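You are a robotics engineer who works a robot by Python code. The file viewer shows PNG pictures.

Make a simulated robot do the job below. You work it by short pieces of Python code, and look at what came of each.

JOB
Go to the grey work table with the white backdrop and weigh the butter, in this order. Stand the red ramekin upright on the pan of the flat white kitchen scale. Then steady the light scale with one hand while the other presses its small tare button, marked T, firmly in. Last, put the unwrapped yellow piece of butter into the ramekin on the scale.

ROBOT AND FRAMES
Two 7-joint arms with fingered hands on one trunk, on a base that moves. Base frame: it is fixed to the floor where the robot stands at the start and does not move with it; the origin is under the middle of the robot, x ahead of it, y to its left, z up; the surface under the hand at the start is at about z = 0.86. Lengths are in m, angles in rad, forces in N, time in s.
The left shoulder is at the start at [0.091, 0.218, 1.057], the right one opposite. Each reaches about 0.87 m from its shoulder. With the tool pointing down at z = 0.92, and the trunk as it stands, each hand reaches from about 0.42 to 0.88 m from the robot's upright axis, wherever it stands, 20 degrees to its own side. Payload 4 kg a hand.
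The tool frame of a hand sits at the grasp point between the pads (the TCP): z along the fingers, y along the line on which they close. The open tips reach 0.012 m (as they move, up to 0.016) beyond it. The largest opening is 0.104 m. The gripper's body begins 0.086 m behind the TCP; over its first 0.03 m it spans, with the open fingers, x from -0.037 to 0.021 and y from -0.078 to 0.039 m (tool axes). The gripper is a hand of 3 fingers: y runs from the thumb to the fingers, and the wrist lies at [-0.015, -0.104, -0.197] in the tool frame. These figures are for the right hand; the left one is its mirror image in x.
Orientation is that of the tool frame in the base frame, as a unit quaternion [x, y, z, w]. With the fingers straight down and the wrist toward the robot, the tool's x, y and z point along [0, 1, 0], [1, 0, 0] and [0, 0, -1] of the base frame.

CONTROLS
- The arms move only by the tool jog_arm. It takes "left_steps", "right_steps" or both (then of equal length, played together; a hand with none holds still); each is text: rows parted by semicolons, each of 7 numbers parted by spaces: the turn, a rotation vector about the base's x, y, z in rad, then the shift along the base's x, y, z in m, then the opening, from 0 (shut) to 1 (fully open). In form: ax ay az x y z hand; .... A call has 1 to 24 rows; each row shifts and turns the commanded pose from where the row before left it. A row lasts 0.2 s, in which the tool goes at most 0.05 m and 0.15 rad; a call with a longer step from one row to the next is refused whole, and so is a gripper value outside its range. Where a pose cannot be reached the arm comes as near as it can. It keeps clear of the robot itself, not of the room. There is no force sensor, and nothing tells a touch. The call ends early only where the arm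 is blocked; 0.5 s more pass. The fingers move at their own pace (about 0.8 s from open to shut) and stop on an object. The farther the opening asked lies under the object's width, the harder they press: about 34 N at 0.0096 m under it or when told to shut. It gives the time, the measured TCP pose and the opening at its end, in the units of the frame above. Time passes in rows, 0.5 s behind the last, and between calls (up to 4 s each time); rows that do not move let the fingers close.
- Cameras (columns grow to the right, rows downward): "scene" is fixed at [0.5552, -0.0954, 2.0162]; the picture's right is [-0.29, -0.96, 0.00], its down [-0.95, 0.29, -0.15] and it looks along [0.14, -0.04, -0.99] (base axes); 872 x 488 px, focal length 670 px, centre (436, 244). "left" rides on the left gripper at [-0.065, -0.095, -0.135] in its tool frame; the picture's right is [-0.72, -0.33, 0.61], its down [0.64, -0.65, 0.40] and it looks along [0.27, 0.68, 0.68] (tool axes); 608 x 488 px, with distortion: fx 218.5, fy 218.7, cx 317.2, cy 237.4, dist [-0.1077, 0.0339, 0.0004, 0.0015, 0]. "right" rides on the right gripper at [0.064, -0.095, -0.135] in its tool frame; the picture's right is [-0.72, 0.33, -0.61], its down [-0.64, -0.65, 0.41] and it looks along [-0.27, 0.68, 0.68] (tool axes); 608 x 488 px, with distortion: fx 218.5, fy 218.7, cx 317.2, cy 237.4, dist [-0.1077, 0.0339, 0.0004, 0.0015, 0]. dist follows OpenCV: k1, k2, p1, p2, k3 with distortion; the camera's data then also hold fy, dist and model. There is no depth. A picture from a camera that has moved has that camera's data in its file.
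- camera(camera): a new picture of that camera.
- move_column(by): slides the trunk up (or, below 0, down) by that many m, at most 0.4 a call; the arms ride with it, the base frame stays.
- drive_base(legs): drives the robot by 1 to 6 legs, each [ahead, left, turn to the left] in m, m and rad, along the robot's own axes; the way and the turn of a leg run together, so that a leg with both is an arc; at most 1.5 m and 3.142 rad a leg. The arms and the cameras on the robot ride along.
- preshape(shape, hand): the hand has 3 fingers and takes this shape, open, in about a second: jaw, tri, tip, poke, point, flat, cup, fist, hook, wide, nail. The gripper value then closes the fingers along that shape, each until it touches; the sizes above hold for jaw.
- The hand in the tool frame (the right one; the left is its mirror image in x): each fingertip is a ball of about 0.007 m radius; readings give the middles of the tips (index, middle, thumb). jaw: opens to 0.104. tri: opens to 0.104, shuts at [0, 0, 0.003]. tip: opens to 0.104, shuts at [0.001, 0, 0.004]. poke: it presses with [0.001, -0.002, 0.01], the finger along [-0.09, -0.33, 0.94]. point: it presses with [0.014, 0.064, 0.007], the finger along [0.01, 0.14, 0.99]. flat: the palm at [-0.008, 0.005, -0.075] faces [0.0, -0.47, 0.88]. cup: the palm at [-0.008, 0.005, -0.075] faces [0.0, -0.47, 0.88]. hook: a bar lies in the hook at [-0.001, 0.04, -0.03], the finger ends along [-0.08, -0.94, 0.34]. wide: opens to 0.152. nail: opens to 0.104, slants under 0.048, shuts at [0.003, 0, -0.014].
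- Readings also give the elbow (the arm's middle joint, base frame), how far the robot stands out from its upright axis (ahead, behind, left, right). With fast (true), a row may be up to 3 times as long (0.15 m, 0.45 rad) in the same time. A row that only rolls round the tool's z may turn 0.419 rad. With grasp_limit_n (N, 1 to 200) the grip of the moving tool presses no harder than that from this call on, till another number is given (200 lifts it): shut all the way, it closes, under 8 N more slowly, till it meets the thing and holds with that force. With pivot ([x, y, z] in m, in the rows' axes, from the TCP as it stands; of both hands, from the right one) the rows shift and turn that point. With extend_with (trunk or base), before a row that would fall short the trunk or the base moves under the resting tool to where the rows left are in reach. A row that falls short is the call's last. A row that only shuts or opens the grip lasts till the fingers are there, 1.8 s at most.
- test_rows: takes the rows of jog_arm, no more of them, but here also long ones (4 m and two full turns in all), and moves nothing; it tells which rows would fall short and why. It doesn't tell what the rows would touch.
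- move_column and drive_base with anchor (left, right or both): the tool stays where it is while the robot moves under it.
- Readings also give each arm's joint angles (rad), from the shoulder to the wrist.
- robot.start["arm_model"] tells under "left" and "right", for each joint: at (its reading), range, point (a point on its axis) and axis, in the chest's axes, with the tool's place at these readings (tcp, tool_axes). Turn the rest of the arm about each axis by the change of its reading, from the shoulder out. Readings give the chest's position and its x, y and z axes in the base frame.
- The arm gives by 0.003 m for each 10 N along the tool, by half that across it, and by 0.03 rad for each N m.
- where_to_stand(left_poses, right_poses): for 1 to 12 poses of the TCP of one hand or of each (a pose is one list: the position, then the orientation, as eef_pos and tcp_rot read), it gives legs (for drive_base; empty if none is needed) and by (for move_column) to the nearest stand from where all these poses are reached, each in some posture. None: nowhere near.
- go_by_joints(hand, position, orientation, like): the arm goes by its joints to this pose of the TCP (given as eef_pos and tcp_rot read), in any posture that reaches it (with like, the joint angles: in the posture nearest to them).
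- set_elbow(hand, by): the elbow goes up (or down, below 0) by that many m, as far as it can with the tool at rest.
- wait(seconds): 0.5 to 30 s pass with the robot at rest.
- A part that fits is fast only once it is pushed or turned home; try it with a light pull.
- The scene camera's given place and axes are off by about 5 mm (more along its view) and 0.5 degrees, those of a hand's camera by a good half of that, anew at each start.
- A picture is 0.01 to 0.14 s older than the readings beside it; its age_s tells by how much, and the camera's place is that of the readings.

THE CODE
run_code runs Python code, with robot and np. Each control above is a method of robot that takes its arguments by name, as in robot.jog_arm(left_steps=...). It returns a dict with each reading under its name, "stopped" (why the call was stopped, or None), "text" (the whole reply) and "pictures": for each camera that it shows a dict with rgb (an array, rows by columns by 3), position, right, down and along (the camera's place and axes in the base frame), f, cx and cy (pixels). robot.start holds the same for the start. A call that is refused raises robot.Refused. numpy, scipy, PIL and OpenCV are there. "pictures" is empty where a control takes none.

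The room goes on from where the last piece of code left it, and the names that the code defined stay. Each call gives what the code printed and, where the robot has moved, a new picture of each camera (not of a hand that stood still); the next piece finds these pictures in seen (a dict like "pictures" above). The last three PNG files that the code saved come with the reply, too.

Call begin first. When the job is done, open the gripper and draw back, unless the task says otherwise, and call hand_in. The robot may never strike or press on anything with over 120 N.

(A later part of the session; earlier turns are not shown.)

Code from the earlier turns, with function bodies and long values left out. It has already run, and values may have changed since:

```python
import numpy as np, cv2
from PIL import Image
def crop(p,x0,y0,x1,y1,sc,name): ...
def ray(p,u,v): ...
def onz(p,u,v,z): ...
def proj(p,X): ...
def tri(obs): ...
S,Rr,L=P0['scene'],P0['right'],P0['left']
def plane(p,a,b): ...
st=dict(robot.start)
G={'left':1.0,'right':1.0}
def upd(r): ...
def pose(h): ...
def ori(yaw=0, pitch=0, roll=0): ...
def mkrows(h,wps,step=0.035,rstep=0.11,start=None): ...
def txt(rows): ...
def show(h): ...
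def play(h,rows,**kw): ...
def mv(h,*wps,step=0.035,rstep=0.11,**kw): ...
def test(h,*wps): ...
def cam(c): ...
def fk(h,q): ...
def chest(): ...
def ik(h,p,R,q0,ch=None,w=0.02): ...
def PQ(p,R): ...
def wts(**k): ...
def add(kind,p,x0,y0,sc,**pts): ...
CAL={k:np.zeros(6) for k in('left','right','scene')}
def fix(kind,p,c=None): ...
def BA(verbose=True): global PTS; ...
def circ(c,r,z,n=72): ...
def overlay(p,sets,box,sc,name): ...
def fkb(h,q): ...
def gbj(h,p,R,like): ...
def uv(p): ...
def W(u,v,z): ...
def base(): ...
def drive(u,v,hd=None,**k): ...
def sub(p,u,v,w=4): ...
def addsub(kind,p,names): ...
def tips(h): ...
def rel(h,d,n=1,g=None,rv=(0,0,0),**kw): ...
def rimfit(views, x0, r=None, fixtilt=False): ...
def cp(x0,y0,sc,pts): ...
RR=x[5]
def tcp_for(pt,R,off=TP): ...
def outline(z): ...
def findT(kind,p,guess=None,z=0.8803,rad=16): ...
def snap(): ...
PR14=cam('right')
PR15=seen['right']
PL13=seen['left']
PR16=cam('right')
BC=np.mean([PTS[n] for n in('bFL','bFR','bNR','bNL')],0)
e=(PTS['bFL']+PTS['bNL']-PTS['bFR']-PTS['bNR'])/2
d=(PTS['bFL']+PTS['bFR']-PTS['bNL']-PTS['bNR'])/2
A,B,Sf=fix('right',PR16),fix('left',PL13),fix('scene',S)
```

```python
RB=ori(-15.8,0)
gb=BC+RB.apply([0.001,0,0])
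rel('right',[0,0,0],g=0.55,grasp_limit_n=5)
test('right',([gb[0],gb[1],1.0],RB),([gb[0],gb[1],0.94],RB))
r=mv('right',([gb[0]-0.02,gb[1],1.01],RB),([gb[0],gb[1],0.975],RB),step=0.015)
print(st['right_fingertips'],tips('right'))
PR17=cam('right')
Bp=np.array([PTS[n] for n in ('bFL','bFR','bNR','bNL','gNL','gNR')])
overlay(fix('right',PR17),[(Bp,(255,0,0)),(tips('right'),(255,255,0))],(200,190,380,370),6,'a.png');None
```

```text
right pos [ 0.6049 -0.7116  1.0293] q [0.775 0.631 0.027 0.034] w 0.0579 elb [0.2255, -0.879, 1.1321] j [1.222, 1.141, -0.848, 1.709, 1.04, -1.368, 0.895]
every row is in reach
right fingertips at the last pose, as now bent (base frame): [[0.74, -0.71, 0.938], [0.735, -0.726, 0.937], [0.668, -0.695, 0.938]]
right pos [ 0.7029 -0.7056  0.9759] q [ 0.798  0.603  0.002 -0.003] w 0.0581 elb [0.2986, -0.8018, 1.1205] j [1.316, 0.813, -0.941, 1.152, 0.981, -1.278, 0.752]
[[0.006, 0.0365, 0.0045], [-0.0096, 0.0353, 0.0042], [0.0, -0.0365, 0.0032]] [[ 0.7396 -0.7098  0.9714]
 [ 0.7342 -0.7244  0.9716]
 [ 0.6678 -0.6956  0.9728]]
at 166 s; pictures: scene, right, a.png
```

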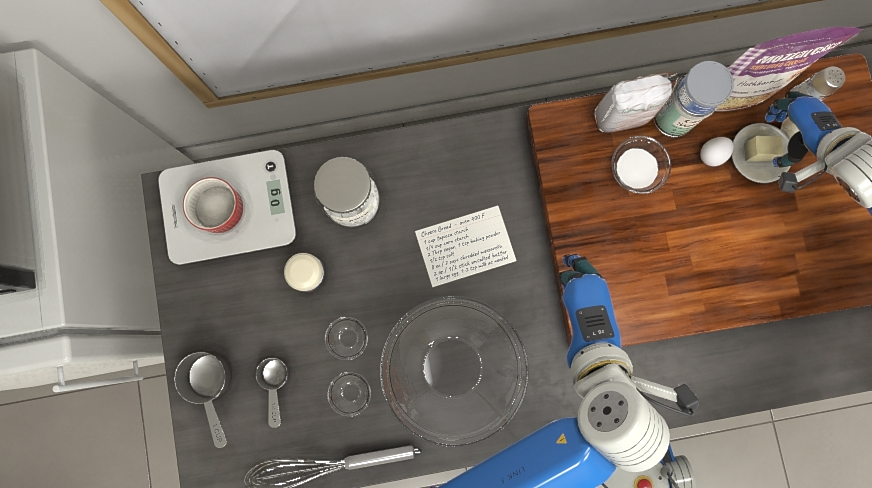

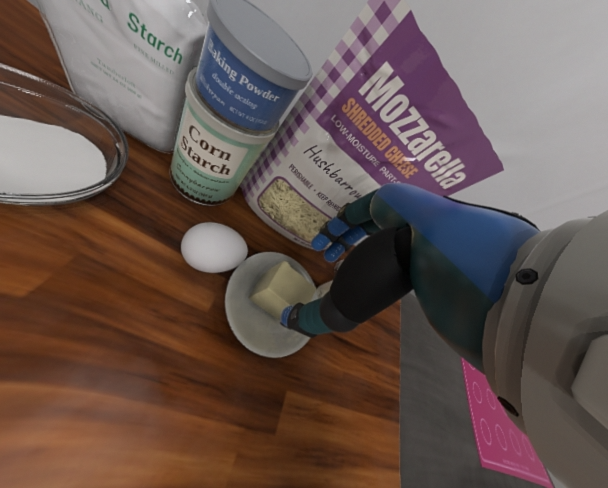

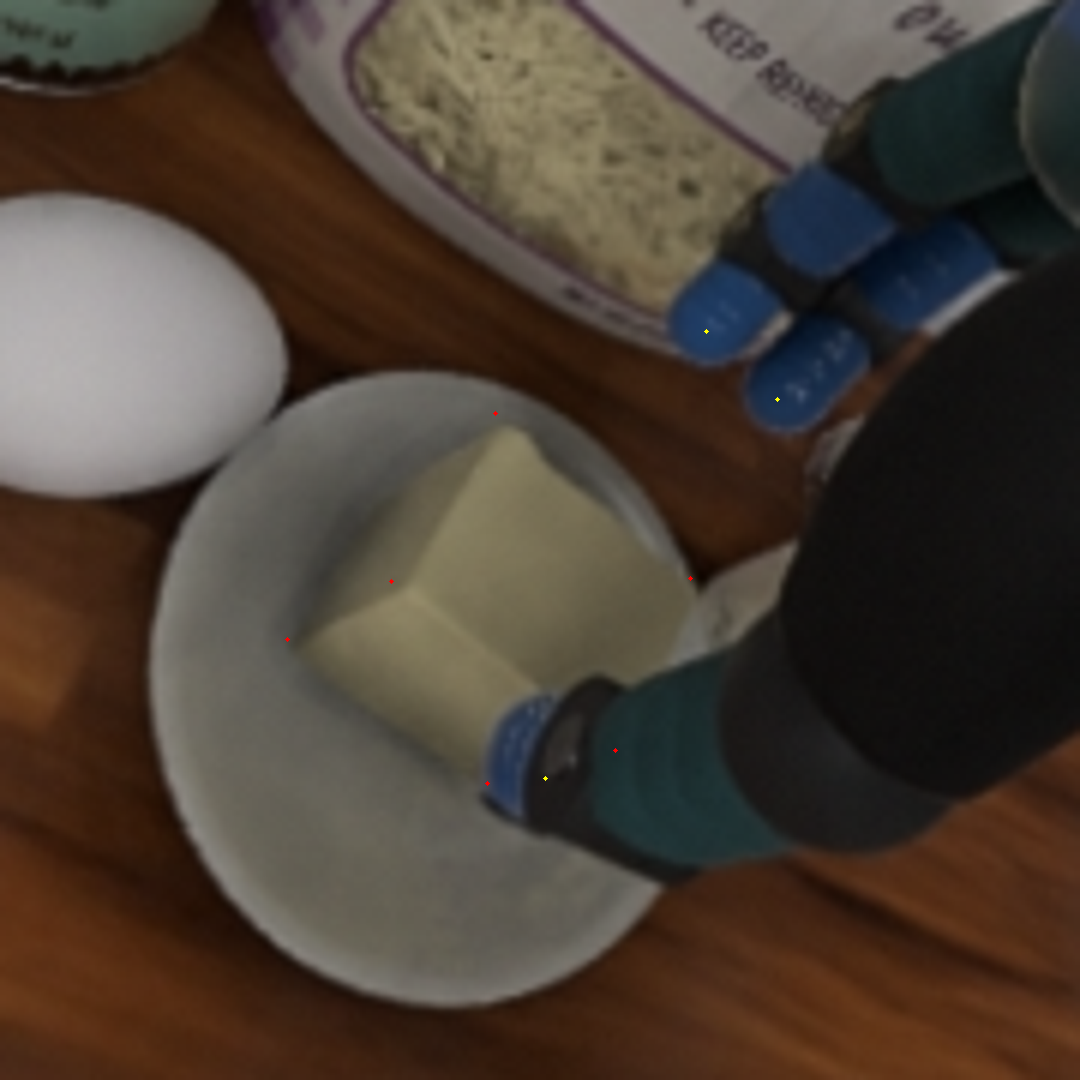

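```python
A=fix('right',PR17)
off=np.mean([onz(A,200+X/6,190+Y/6,PTS[n][2])-PTS[n] for n,(X,Y) in dict(bFL=(508,423),bNL=(410,595),bFR=(702,598)).items()],0);print(off)
gb2=gb+off
r=mv('right',([gb2[0],gb2[1],0.96],RB),([gb2[0],gb2[1],0.9395],RB),step=0.007)
p1=cam('right')
rel('right',[0,0,0],g=0.38,grasp_limit_n=5)
rel('right',[0,0,0],g=0.0,grasp_limit_n=5)
rel('right',[0,0,0],g=0.0)
print(st['right_fingertips'],tips('right'));ZB=st['right_eef_pos'][2]
p2=cam('right')
Image.fromarray(np.hstack([overlay(p,[],(240,200,370,350),4.5,None) for p in (p1,p2)])).save('a.png')
```

```text
[-0.0012 -0.0027  0.    ]
right pos [ 0.7027 -0.7067  0.9396] q [ 0.798  0.603 -0.002  0.   ] w 0.0581 elb [0.2962, -0.8049, 1.0959] j [1.271, 0.806, -0.949, 1.164, 0.949, -1.244, 0.77]
right pos [ 0.7026 -0.7069  0.9398] q [ 0.798  0.603 -0.002  0.   ] w 0.0389 elb [0.2962, -0.8049, 1.0959] j [1.272, 0.806, -0.949, 1.164, 0.949, -1.246, 0.77]
right pos [ 0.7037 -0.7059  0.9393] q [ 0.798  0.603 -0.001  0.   ] w 0.0265 elb [0.2962, -0.8049, 1.0959] j [1.272, 0.806, -0.949, 1.164, 0.949, -1.244, 0.77]
right pos [ 0.7037 -0.7064  0.939 ] q [ 0.798  0.603 -0.002  0.   ] w 0.0272 elb [0.2962, -0.8049, 1.0959] j [1.271, 0.806, -0.949, 1.162, 0.951, -1.244, 0.768]
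[[0.0066, 0.0172, 0.0046], [-0.0108, 0.0196, 0.0038], [-0.0001, -0.0242, 0.0033]] [[ 0.722  -0.7048  0.9343]
 [ 0.7196 -0.7222  0.9352]
 [ 0.6804 -0.6999  0.9358]]
at 171 s; pictures: scene, right, a.png
```

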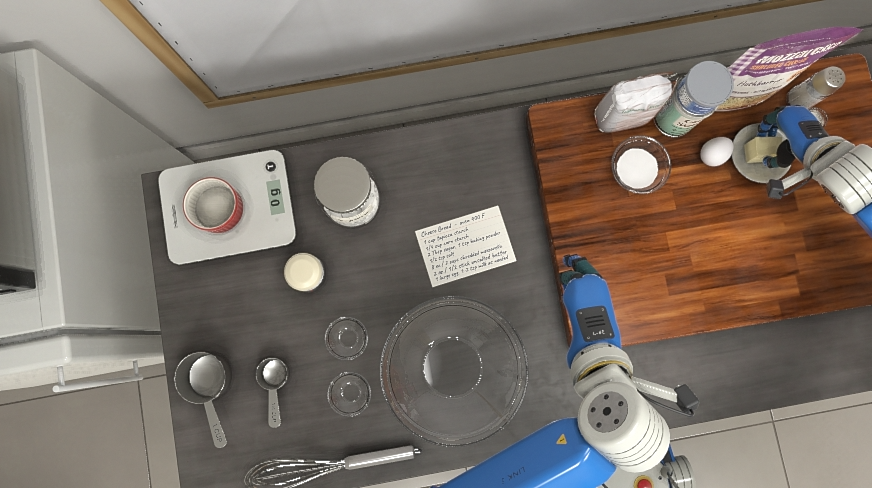

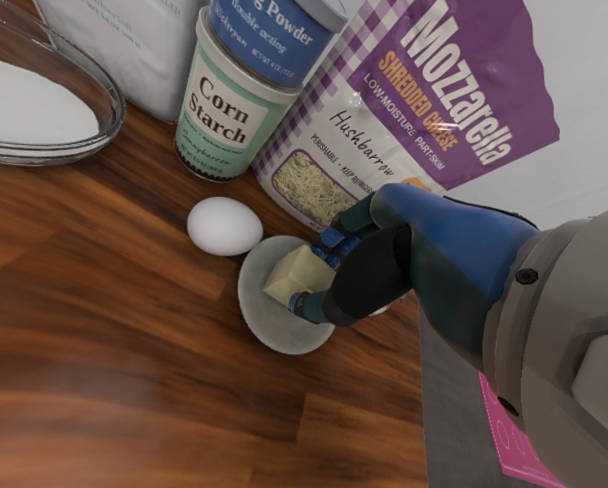

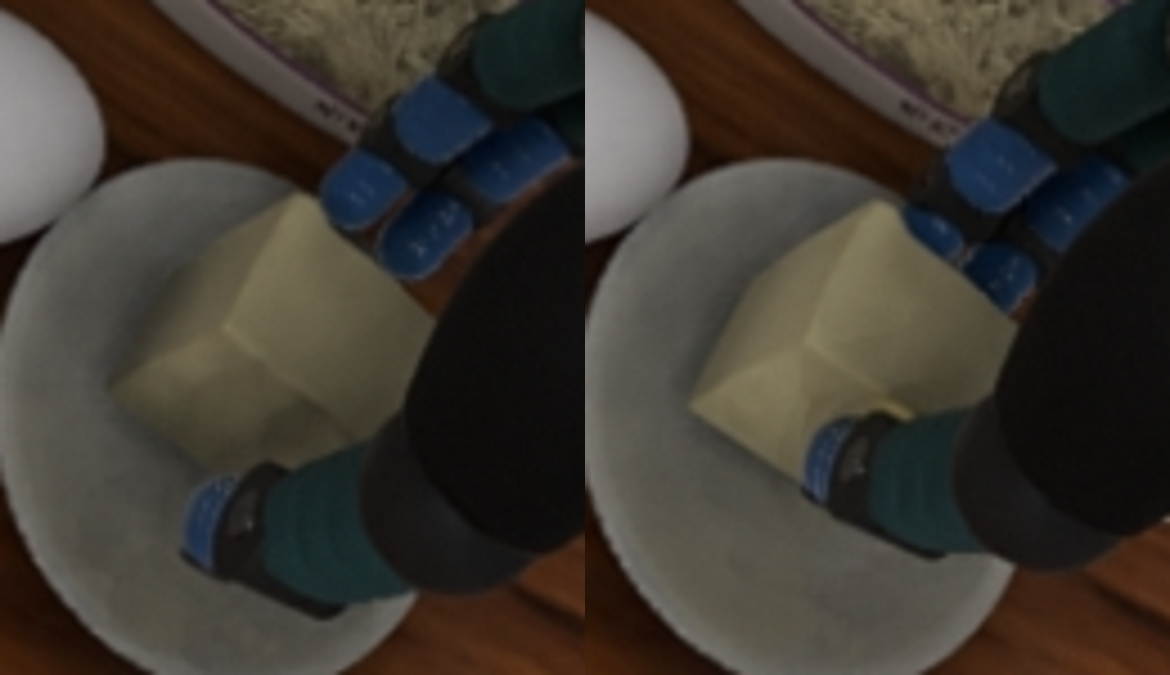

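```python
rel('right',[0,0,0.02],n=4)
p3=cam('right');upd(robot.wait(seconds=1.5));p4=cam('right');show('right');print(st['right_fingertips'])
Image.fromarray(np.hstack([overlay(p,[],(250,215,350,335),4,None) for p in (p2,p3,p4)])).save('a.png')
crop(cam('left'),510,30,608,150,8,'b.png')
```

```text
right pos [ 0.7031 -0.7069  0.9593] q [0.798 0.603 0.    0.002] w 0.0262 elb [0.3, -0.8009, 1.1044] j [1.297, 0.813, -0.935, 1.164, 0.96, -1.271, 0.757]
right pos [ 0.7031 -0.7068  0.9591] q [0.798 0.603 0.    0.003] w 0.0261 elb [0.3, -0.8009, 1.1044] j [1.297, 0.813, -0.935, 1.164, 0.958, -1.271, 0.757]
[[0.0066, 0.0172, 0.0046], [-0.0108, 0.0196, 0.0038], [-0.0001, -0.0242, 0.0033]]
at 173 s; pictures: scene, right, a.png, b.png
```

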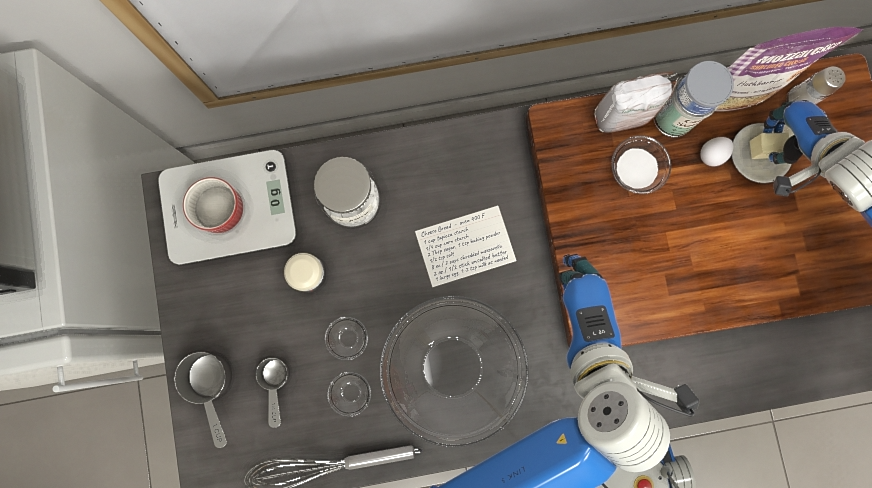

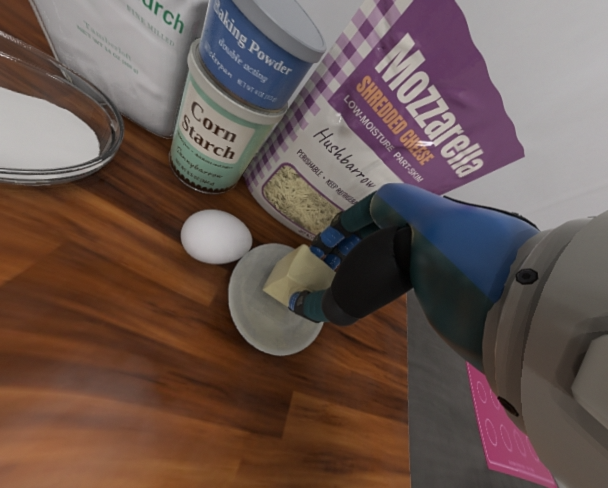

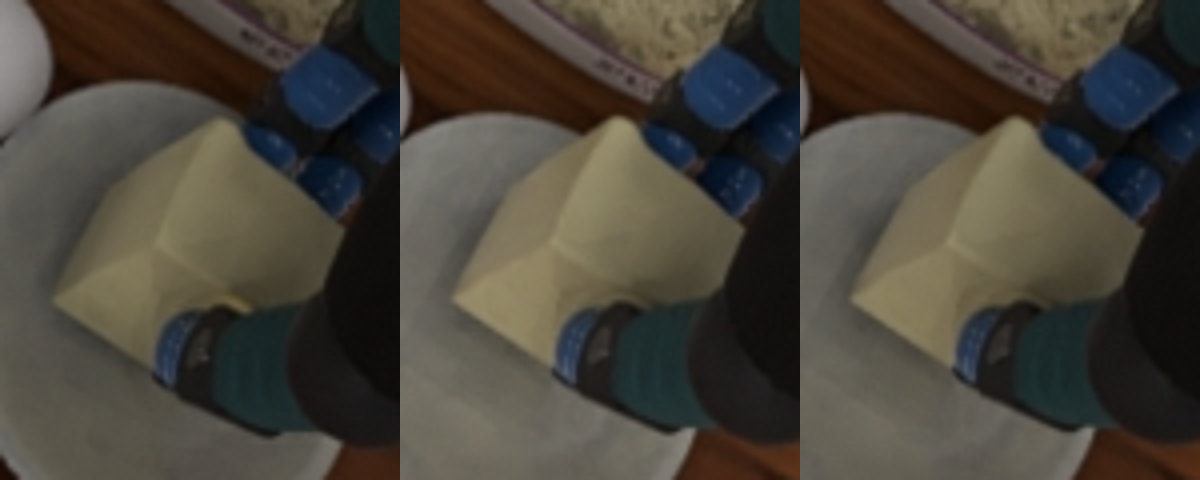

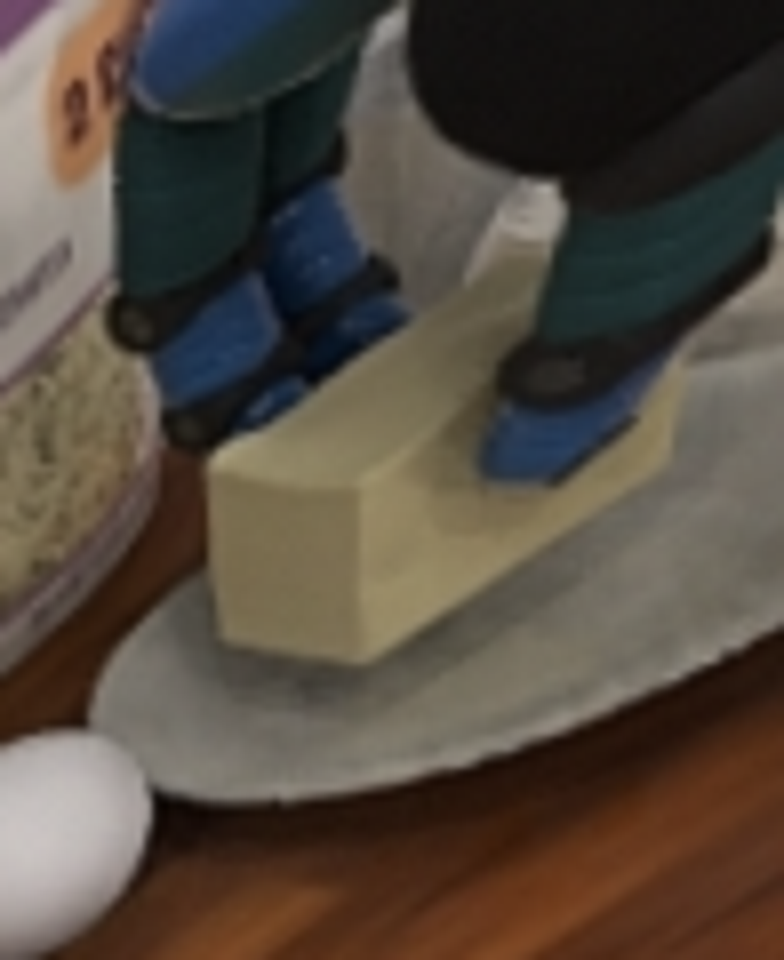

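```python
p,_=pose('right')
r=mv('right',(p+[-0.005,0,0.04],None),(W(0.68,-0.62,1.07),ori(-6.3,0)),step=0.015,rstep=0.04)
print(st['right_fingertips'])
drive(0.012,0.335)
print(st['right_grip_width'])
drive(0.052,0.335)
show('right');show('left')
```

```text
right pos [ 0.6074 -0.6906  1.0726] q [ 0.747  0.665 -0.001  0.   ] w 0.0259 elb [0.2489, -0.8546, 1.147] j [1.318, 1.058, -0.791, 1.581, 1.155, -1.492, 0.733]
[[0.0066, 0.0172, 0.0046], [-0.0108, 0.0196, 0.0038], [-0.0001, -0.0242, 0.0033]]
base u,v,hd [ 0.0078  0.3327 -6.6463] clock 181.0
0.0259
base u,v,hd [ 0.0479  0.3382 -6.589 ] clock 182.6
right pos [0.7268 0.0322 1.0716] q [ 0.748  0.664 -0.001  0.001] w 0.0259 elb [0.3726, -0.1338, 1.1516] j [1.318, 1.059, -0.791, 1.583, 1.155, -1.494, 0.735]
left pos [0.6776 0.4432 1.1518] q [0.745 0.661 0.058 0.065] w 0.0813 elb [0.4297, 0.75, 1.2068] j [1.471, 1.264, -0.813, 2.007, 1.237, -1.543, 1.042]
at 183 s; pictures: scene, right, left
```

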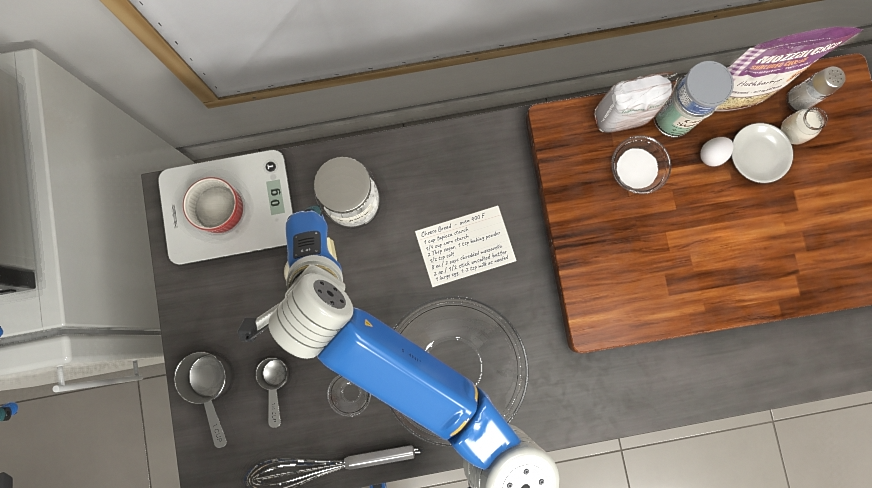

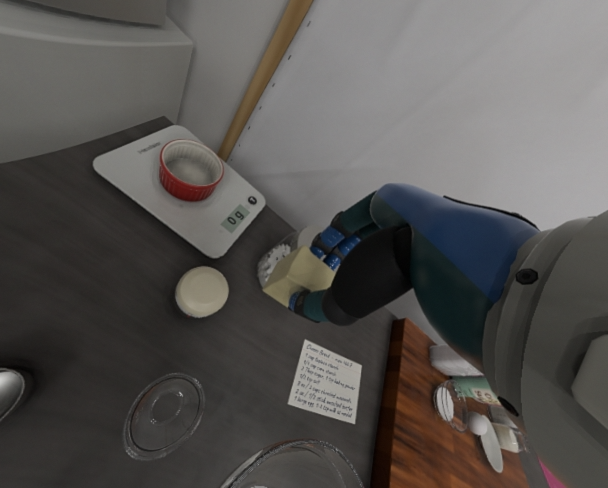

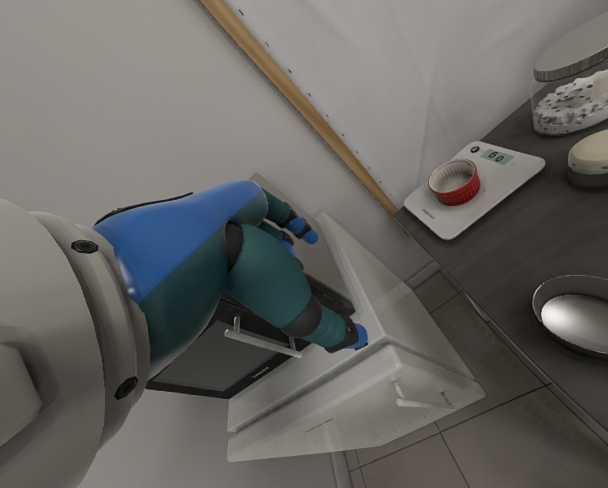

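```python
v14=(fix('right',PR14),cp(100,150,3.5,[(250,310),(330,335),(390,390),(402,445),(375,495),(290,524),(215,503),(160,450),(143,390),(180,333)]))
x,e=rimfit([v14],[0.878,0.2,0.924,0,0,0.042],r=RR,fixtilt=True);print(x,e)
Sf=fix('scene',seen['scene']);print(onz(Sf,210.3,203.2,0.9235))
RC=np.array([x[0],x[1],0.9235])
RP=ori(8,1)
tg=RC-RP.apply([0,-0.002,0]);print(tg)
test('right',([tg[0]-0.03,tg[1]-0.02,1.05],RP),([tg[0],tg[1],0.975],RP),([tg[0],tg[1],0.912],RP))
r=mv('right',([tg[0]-0.03,tg[1]-0.02,1.05],RP),([tg[0],tg[1],0.972],RP),step=0.018,rstep=0.05)
r=mv('left',(W(0.70,0.50,1.04),ori(-15,10)),step=0.025)
PR18=cam('right');PL14=cam('left')
overlay(fix('right',PR18),[(circ(RC,RR,0.9235),(0,255,0))],(200,210,370,380),6,'a.png')
crop(PL14,360,60,560,280,5,'b.png')
```

```text
[ 0.8804  0.2018  0.9208  0.     -0.      0.0423] 0.6298489520688935
[0.877  0.2017 0.9235]
[0.8824 0.2021 0.9235]
every row is in reach
right fingertips at the last pose, as now bent (base frame): [[0.9, 0.211, 0.908], [0.904, 0.193, 0.908], [0.86, 0.198, 0.909]]
right pos [0.8834 0.1999 0.9711] q [0.657 0.754 0.005 0.005] w 0.0259 elb [0.4725, 0.0655, 1.1218] j [1.496, 0.353, -0.895, 0.641, 1.045, -1.11, 0.304]
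left pos [0.7504 0.418  1.0417] q [0.79  0.607 0.055 0.069] w 0.0813 elb [0.4571, 0.7369, 1.1454] j [1.278, 1.133, -0.911, 1.868, 1.04, -1.255, 0.897]
at 189 s; pictures: scene, right, left, a.png, b.png
```

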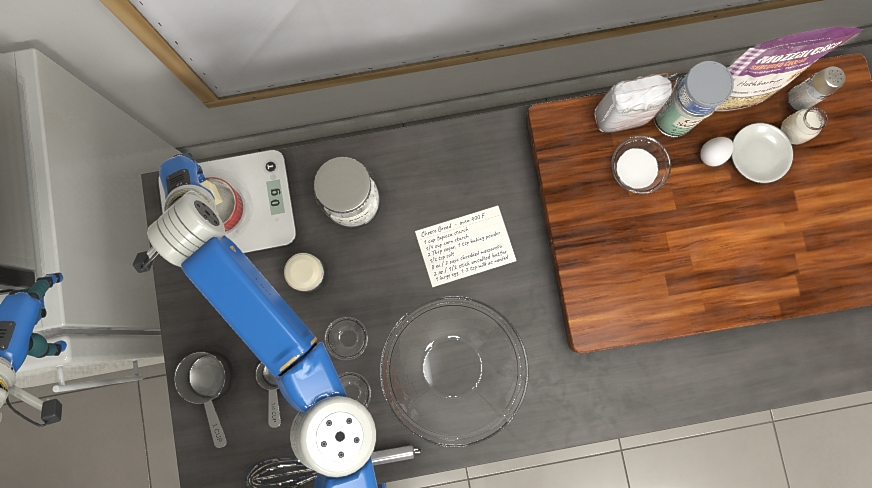

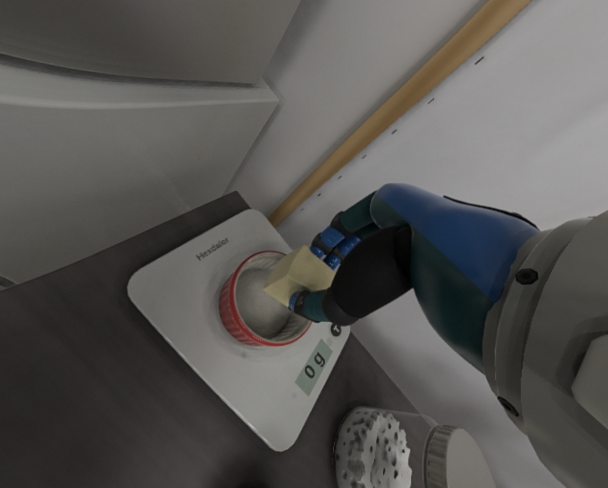

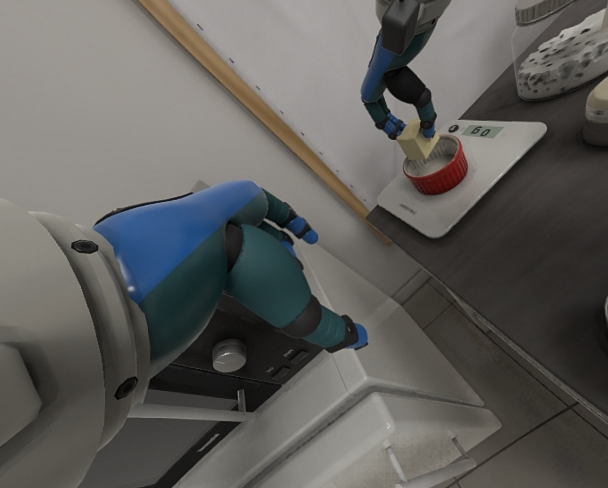

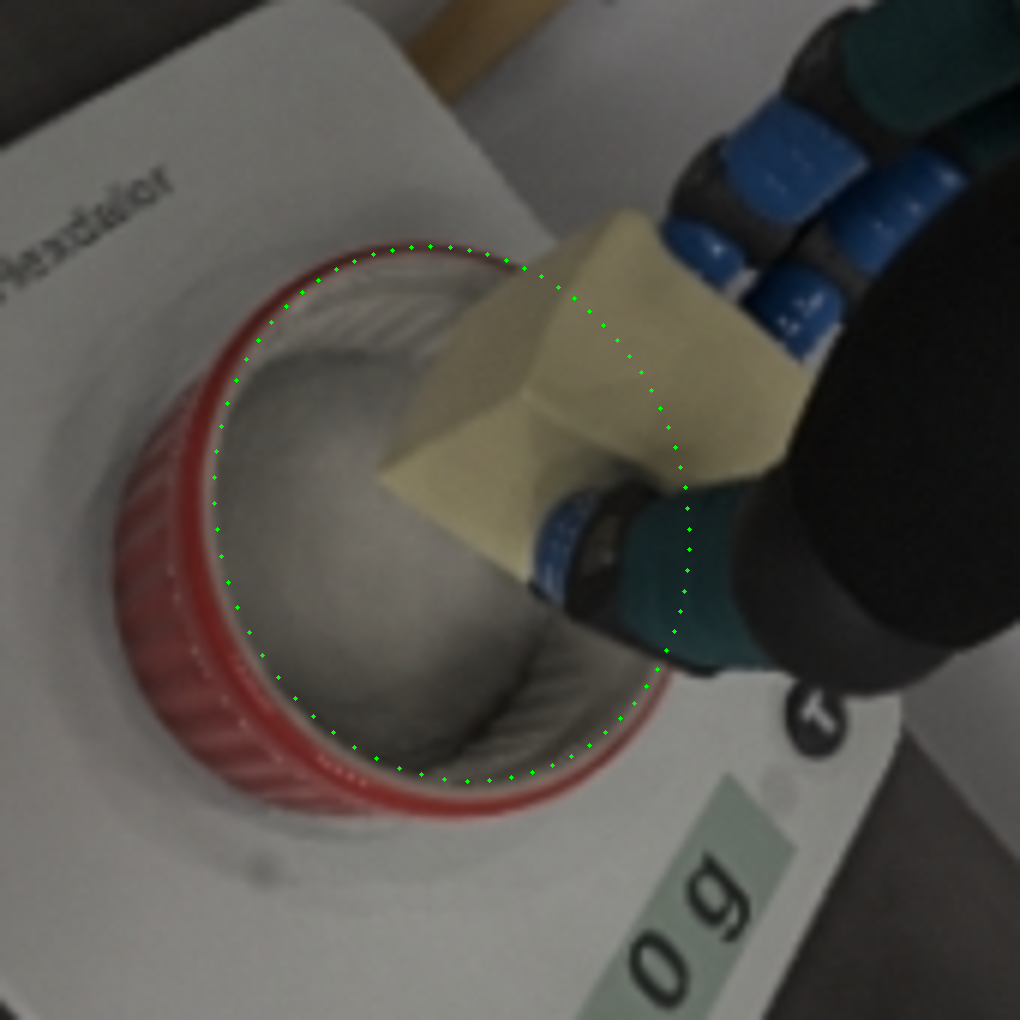

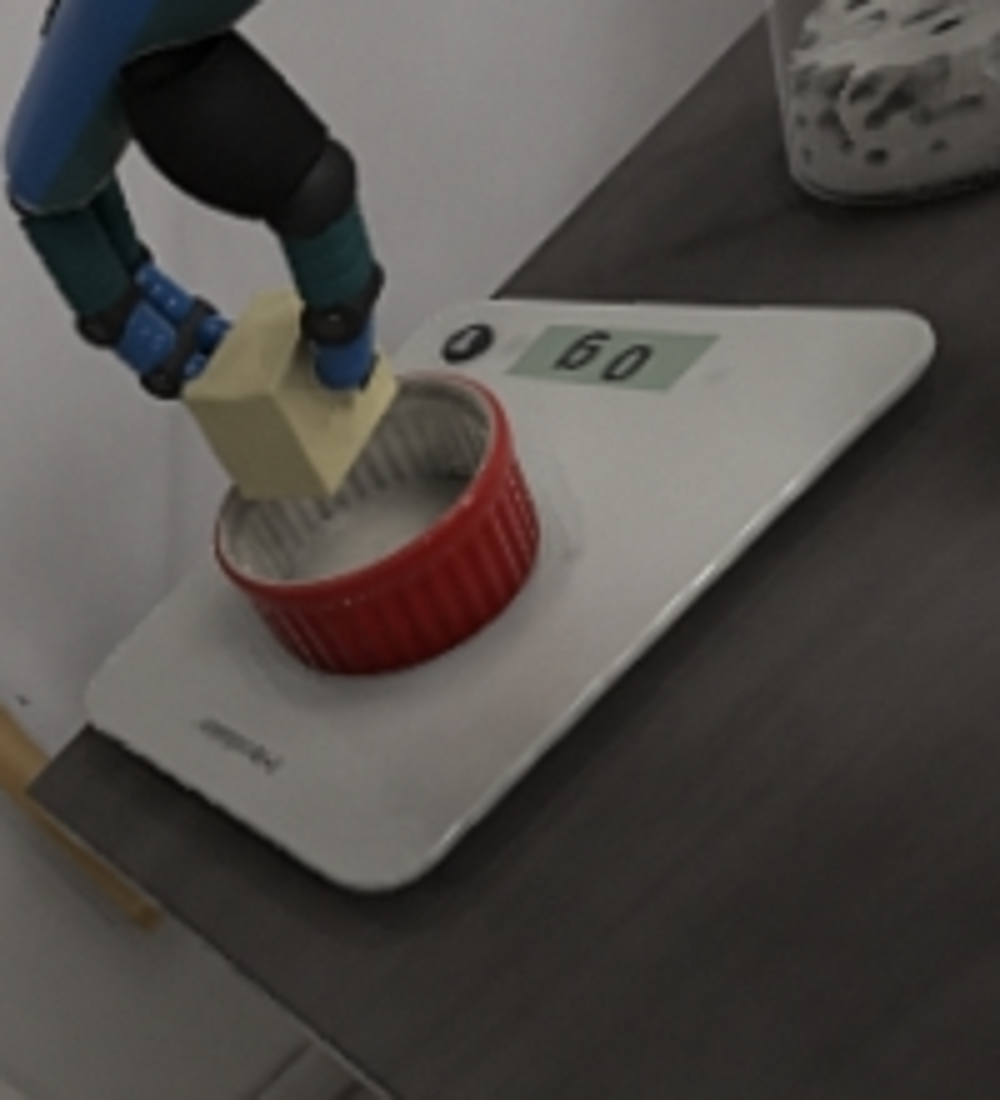

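```python
v18=(fix('right',PR18),cp(200,210,6,[(420,255),(330,283),(250,355),(210,470),(222,590),(280,700),(370,770),(470,793),(570,770),(640,708)]))
x,e=rimfit([v18],[0.878,0.2,0.924,0,0,0.042],r=RR,fixtilt=True);print(x,e)
p,R=pose('right')
# the camera's place in this picture goes with the reading taken beside it
pc=np.array(PR18['position'])-R.apply([0.064,-0.095,-0.135]);print(p,pc)
o=np.array(fix('right',PR18)['position']);c=o+(x[:3]-o)*(0.9235-o[2])/(x[2]-o[2]);print(c)
d=(c+x[:3])/2-R.apply([0,-0.002,0])-p;d[2]=0;print(d)
rel('right',d+[0,0,-0.01],n=2)
rel('right',[0,0,-0.036],n=7)
ims=[]
def snap2():
    a,b=cam('right'),cam('left')
    ims.append(np.vstack([overlay(a,[],(235,205,385,410),2.6,None),overlay(b,[],(385,95,515,200),3,None)[:,:390]]))
snap2()
rel('right',[0,0,-0.004],n=2);snap2()
Image.fromarray(np.hstack(ims)).save('a.png')
```

```text
[ 0.8785  0.2012  0.9239 -0.      0.      0.0423] 0.17940698924459547
[0.8835 0.2002 0.9713] [0.8832 0.2016 0.9713]
[0.8788 0.2011 0.9235]
[-0.0029  0.0012  0.    ]
right pos [0.881  0.2011 0.9613] q [0.656 0.755 0.005 0.005] w 0.0259 elb [0.4745, 0.0653, 1.121] j [1.475, 0.36, -0.899, 0.675, 1.033, -1.105, 0.325]
right pos [0.8807 0.2027 0.9254] q [0.656 0.755 0.005 0.005] w 0.0259 elb [0.471, 0.0647, 1.1052] j [1.443, 0.358, -0.986, 0.677, 1.073, -1.03, 0.351]
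right pos [0.8796 0.2022 0.9259] q [0.656 0.755 0.006 0.009] w 0.0259 elb [0.4747, 0.0608, 1.1051] j [1.436, 0.361, -0.986, 0.686, 1.066, -1.023, 0.356]
at 193 s; pictures: scene, right, a.png
```

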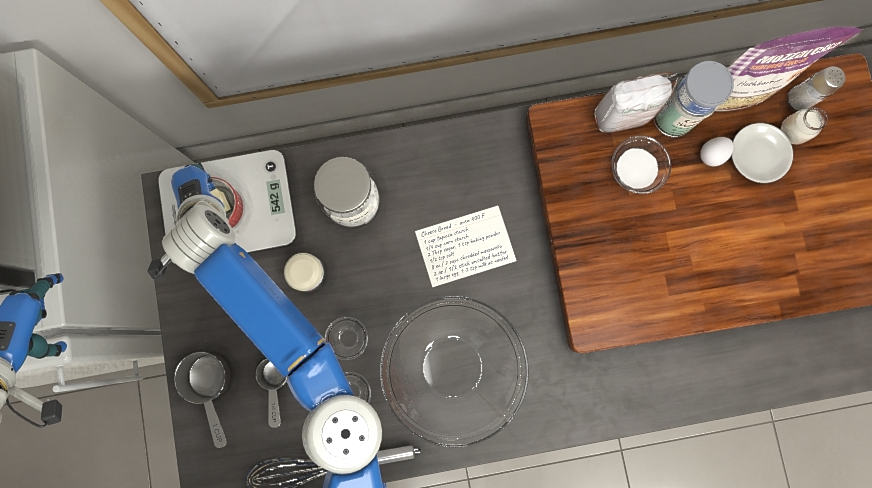

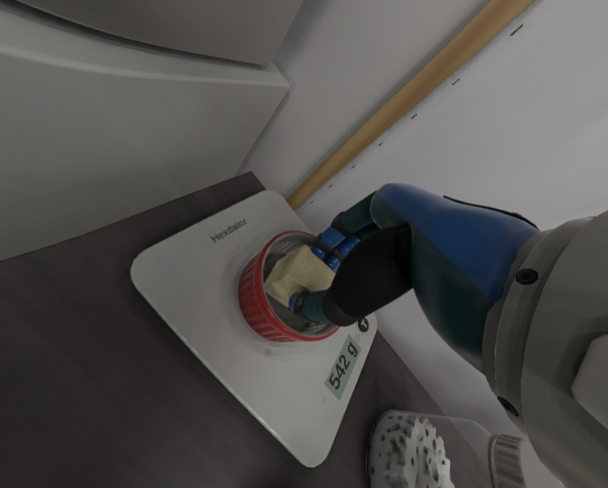

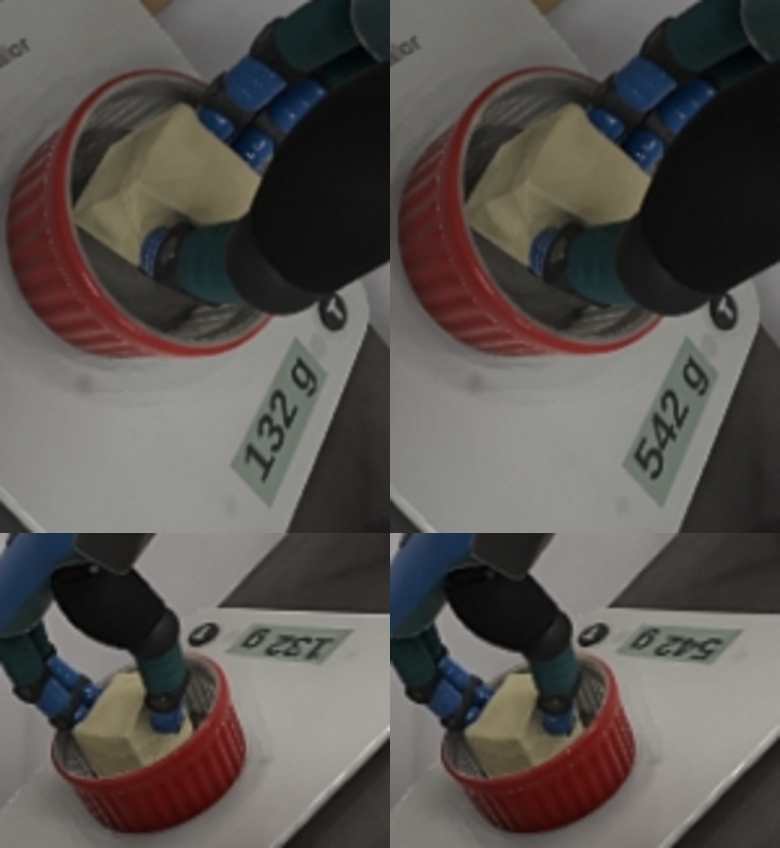

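```python
ims=[]
rel('right',[0,0,0.004],n=2)
rel('right',[0,0,0],g=0.036/0.104);rel('right',[0,0,0])
print(st['right_fingertips']);snap2()
rel('right',[0,0,0.003],g=0.042/0.104);rel('right',[0,0,0]);snap2()
Image.fromarray(np.hstack(ims)).save('a.png')
```

```text
right pos [0.88   0.2022 0.9264] q [0.657 0.754 0.005 0.005] w 0.0254 elb [0.4741, 0.0608, 1.1023] j [1.442, 0.358, -0.984, 0.675, 1.07, -1.03, 0.351]
right pos [0.8811 0.2021 0.9259] q [0.657 0.754 0.004 0.004] w 0.0353 elb [0.4711, 0.0614, 1.1058] j [1.443, 0.358, -0.984, 0.674, 1.072, -1.03, 0.351]
right pos [0.8811 0.2022 0.926 ] q [0.656 0.755 0.004 0.004] w 0.0361 elb [0.4711, 0.0614, 1.1058] j [1.443, 0.358, -0.984, 0.674, 1.072, -1.03, 0.351]
[[0.0067, 0.0251, 0.0043], [-0.0115, 0.026, 0.0044], [-0.0002, -0.0256, 0.003]]
right pos [0.8811 0.2011 0.9275] q [0.656 0.755 0.005 0.004] w 0.0421 elb [0.4719, 0.0612, 1.1054] j [1.447, 0.36, -0.981, 0.674, 1.073, -1.035, 0.347]
right pos [0.8809 0.2015 0.9277] q [0.656 0.755 0.005 0.004] w 0.0422 elb [0.4703, 0.0656, 1.1093] j [1.447, 0.36, -0.981, 0.675, 1.073, -1.037, 0.349]
at 197 s; pictures: scene, right, a.png
```

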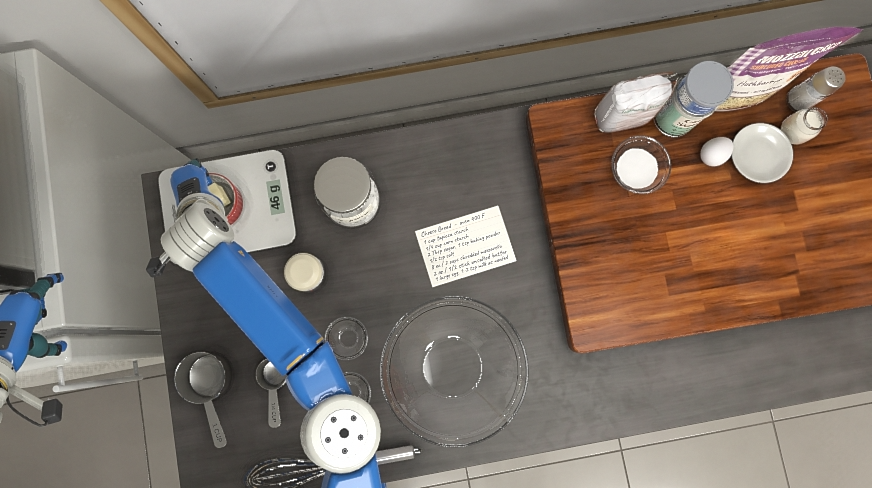

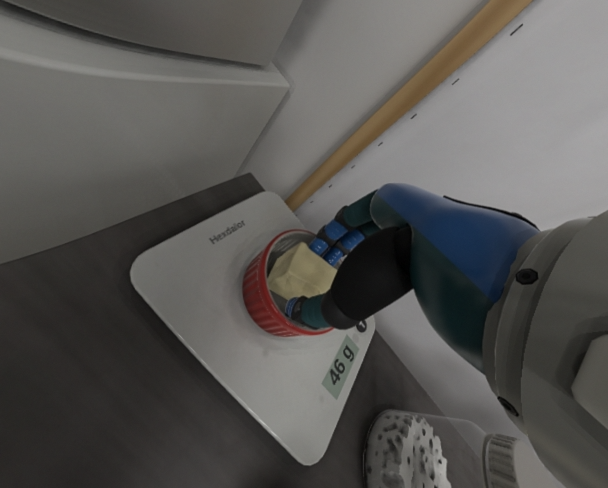

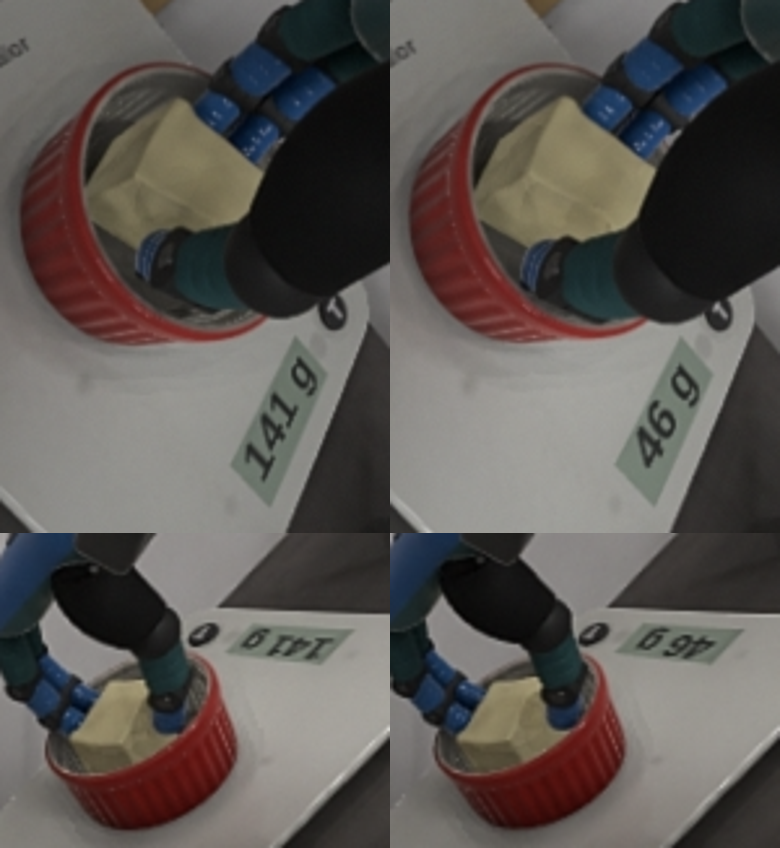

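```python
rel('right',[-0.001,0,0.02],n=5)
rel('right',[-0.005,0,0.05],n=4)
rel('right',[0,0,0],g=1.0,grasp_limit_n=200)
r=mv('right',(W(0.76,0.24,1.08),ori(0,8)),step=0.025)
PR19=cam('right')
r=mv('right',(W(0.62,0.10,1.16),ori(-6.3,10)),step=0.03)
PL15=cam('left')
r=mv('left',(W(0.60,0.52,1.15),ori(-6.3,10),1.0),step=0.03)
upd(robot.wait(seconds=2))
SF=cam('scene')
crop(PR19,110,120,330,340,4.5,'a.png');crop(SF,140,130,320,290,5,'b.png')
df=np.abs(cv2.GaussianBlur(SF['rgb'],(5,5),0).astype(int)-cv2.GaussianBlur(S['rgb'],(5,5),0).astype(int)).max(2)
Image.fromarray(np.vstack([SF['rgb'],np.repeat(np.clip(df*4,0,255).astype(np.uint8)[...,None],3,2)])).save('c.png')
```

```text
right pos [0.8799 0.2027 0.9493] q [0.656 0.755 0.005 0.004] w 0.0421 elb [0.4742, 0.061, 1.1189] j [1.471, 0.37, -0.967, 0.686, 1.079, -1.07, 0.347]
right pos [0.8749 0.2026 0.9985] q [0.657 0.754 0.005 0.004] w 0.0421 elb [0.4727, 0.0591, 1.1382] j [1.531, 0.4, -0.935, 0.714, 1.093, -1.154, 0.347]
right pos [0.8749 0.2029 0.9984] q [0.656 0.755 0.005 0.004] w 0.1012 elb [0.4727, 0.0591, 1.1382] j [1.531, 0.398, -0.935, 0.714, 1.091, -1.154, 0.347]
right pos [0.7812 0.1534 1.0812] q [0.704 0.706 0.05  0.048] w 0.1012 elb [0.4252, -0.071, 1.1458] j [1.422, 0.805, -0.86, 1.492, 0.988, -1.395, 0.791]
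right pos [0.6306 0.0322 1.1601] q [0.743 0.663 0.059 0.066] w 0.1012 elb [0.3039, -0.182, 1.1868] j [1.304, 1.33, -0.611, 1.988, 1.251, -1.557, 0.899]
left pos [0.6547 0.4503 1.1501] q [0.743 0.663 0.058 0.065] w 0.097 elb [0.4202, 0.7649, 1.2067] j [1.442, 1.314, -0.768, 2.094, 1.262, -1.566, 1.082]
at 211 s; pictures: scene, right, left, a.png, b.png, c.png
```

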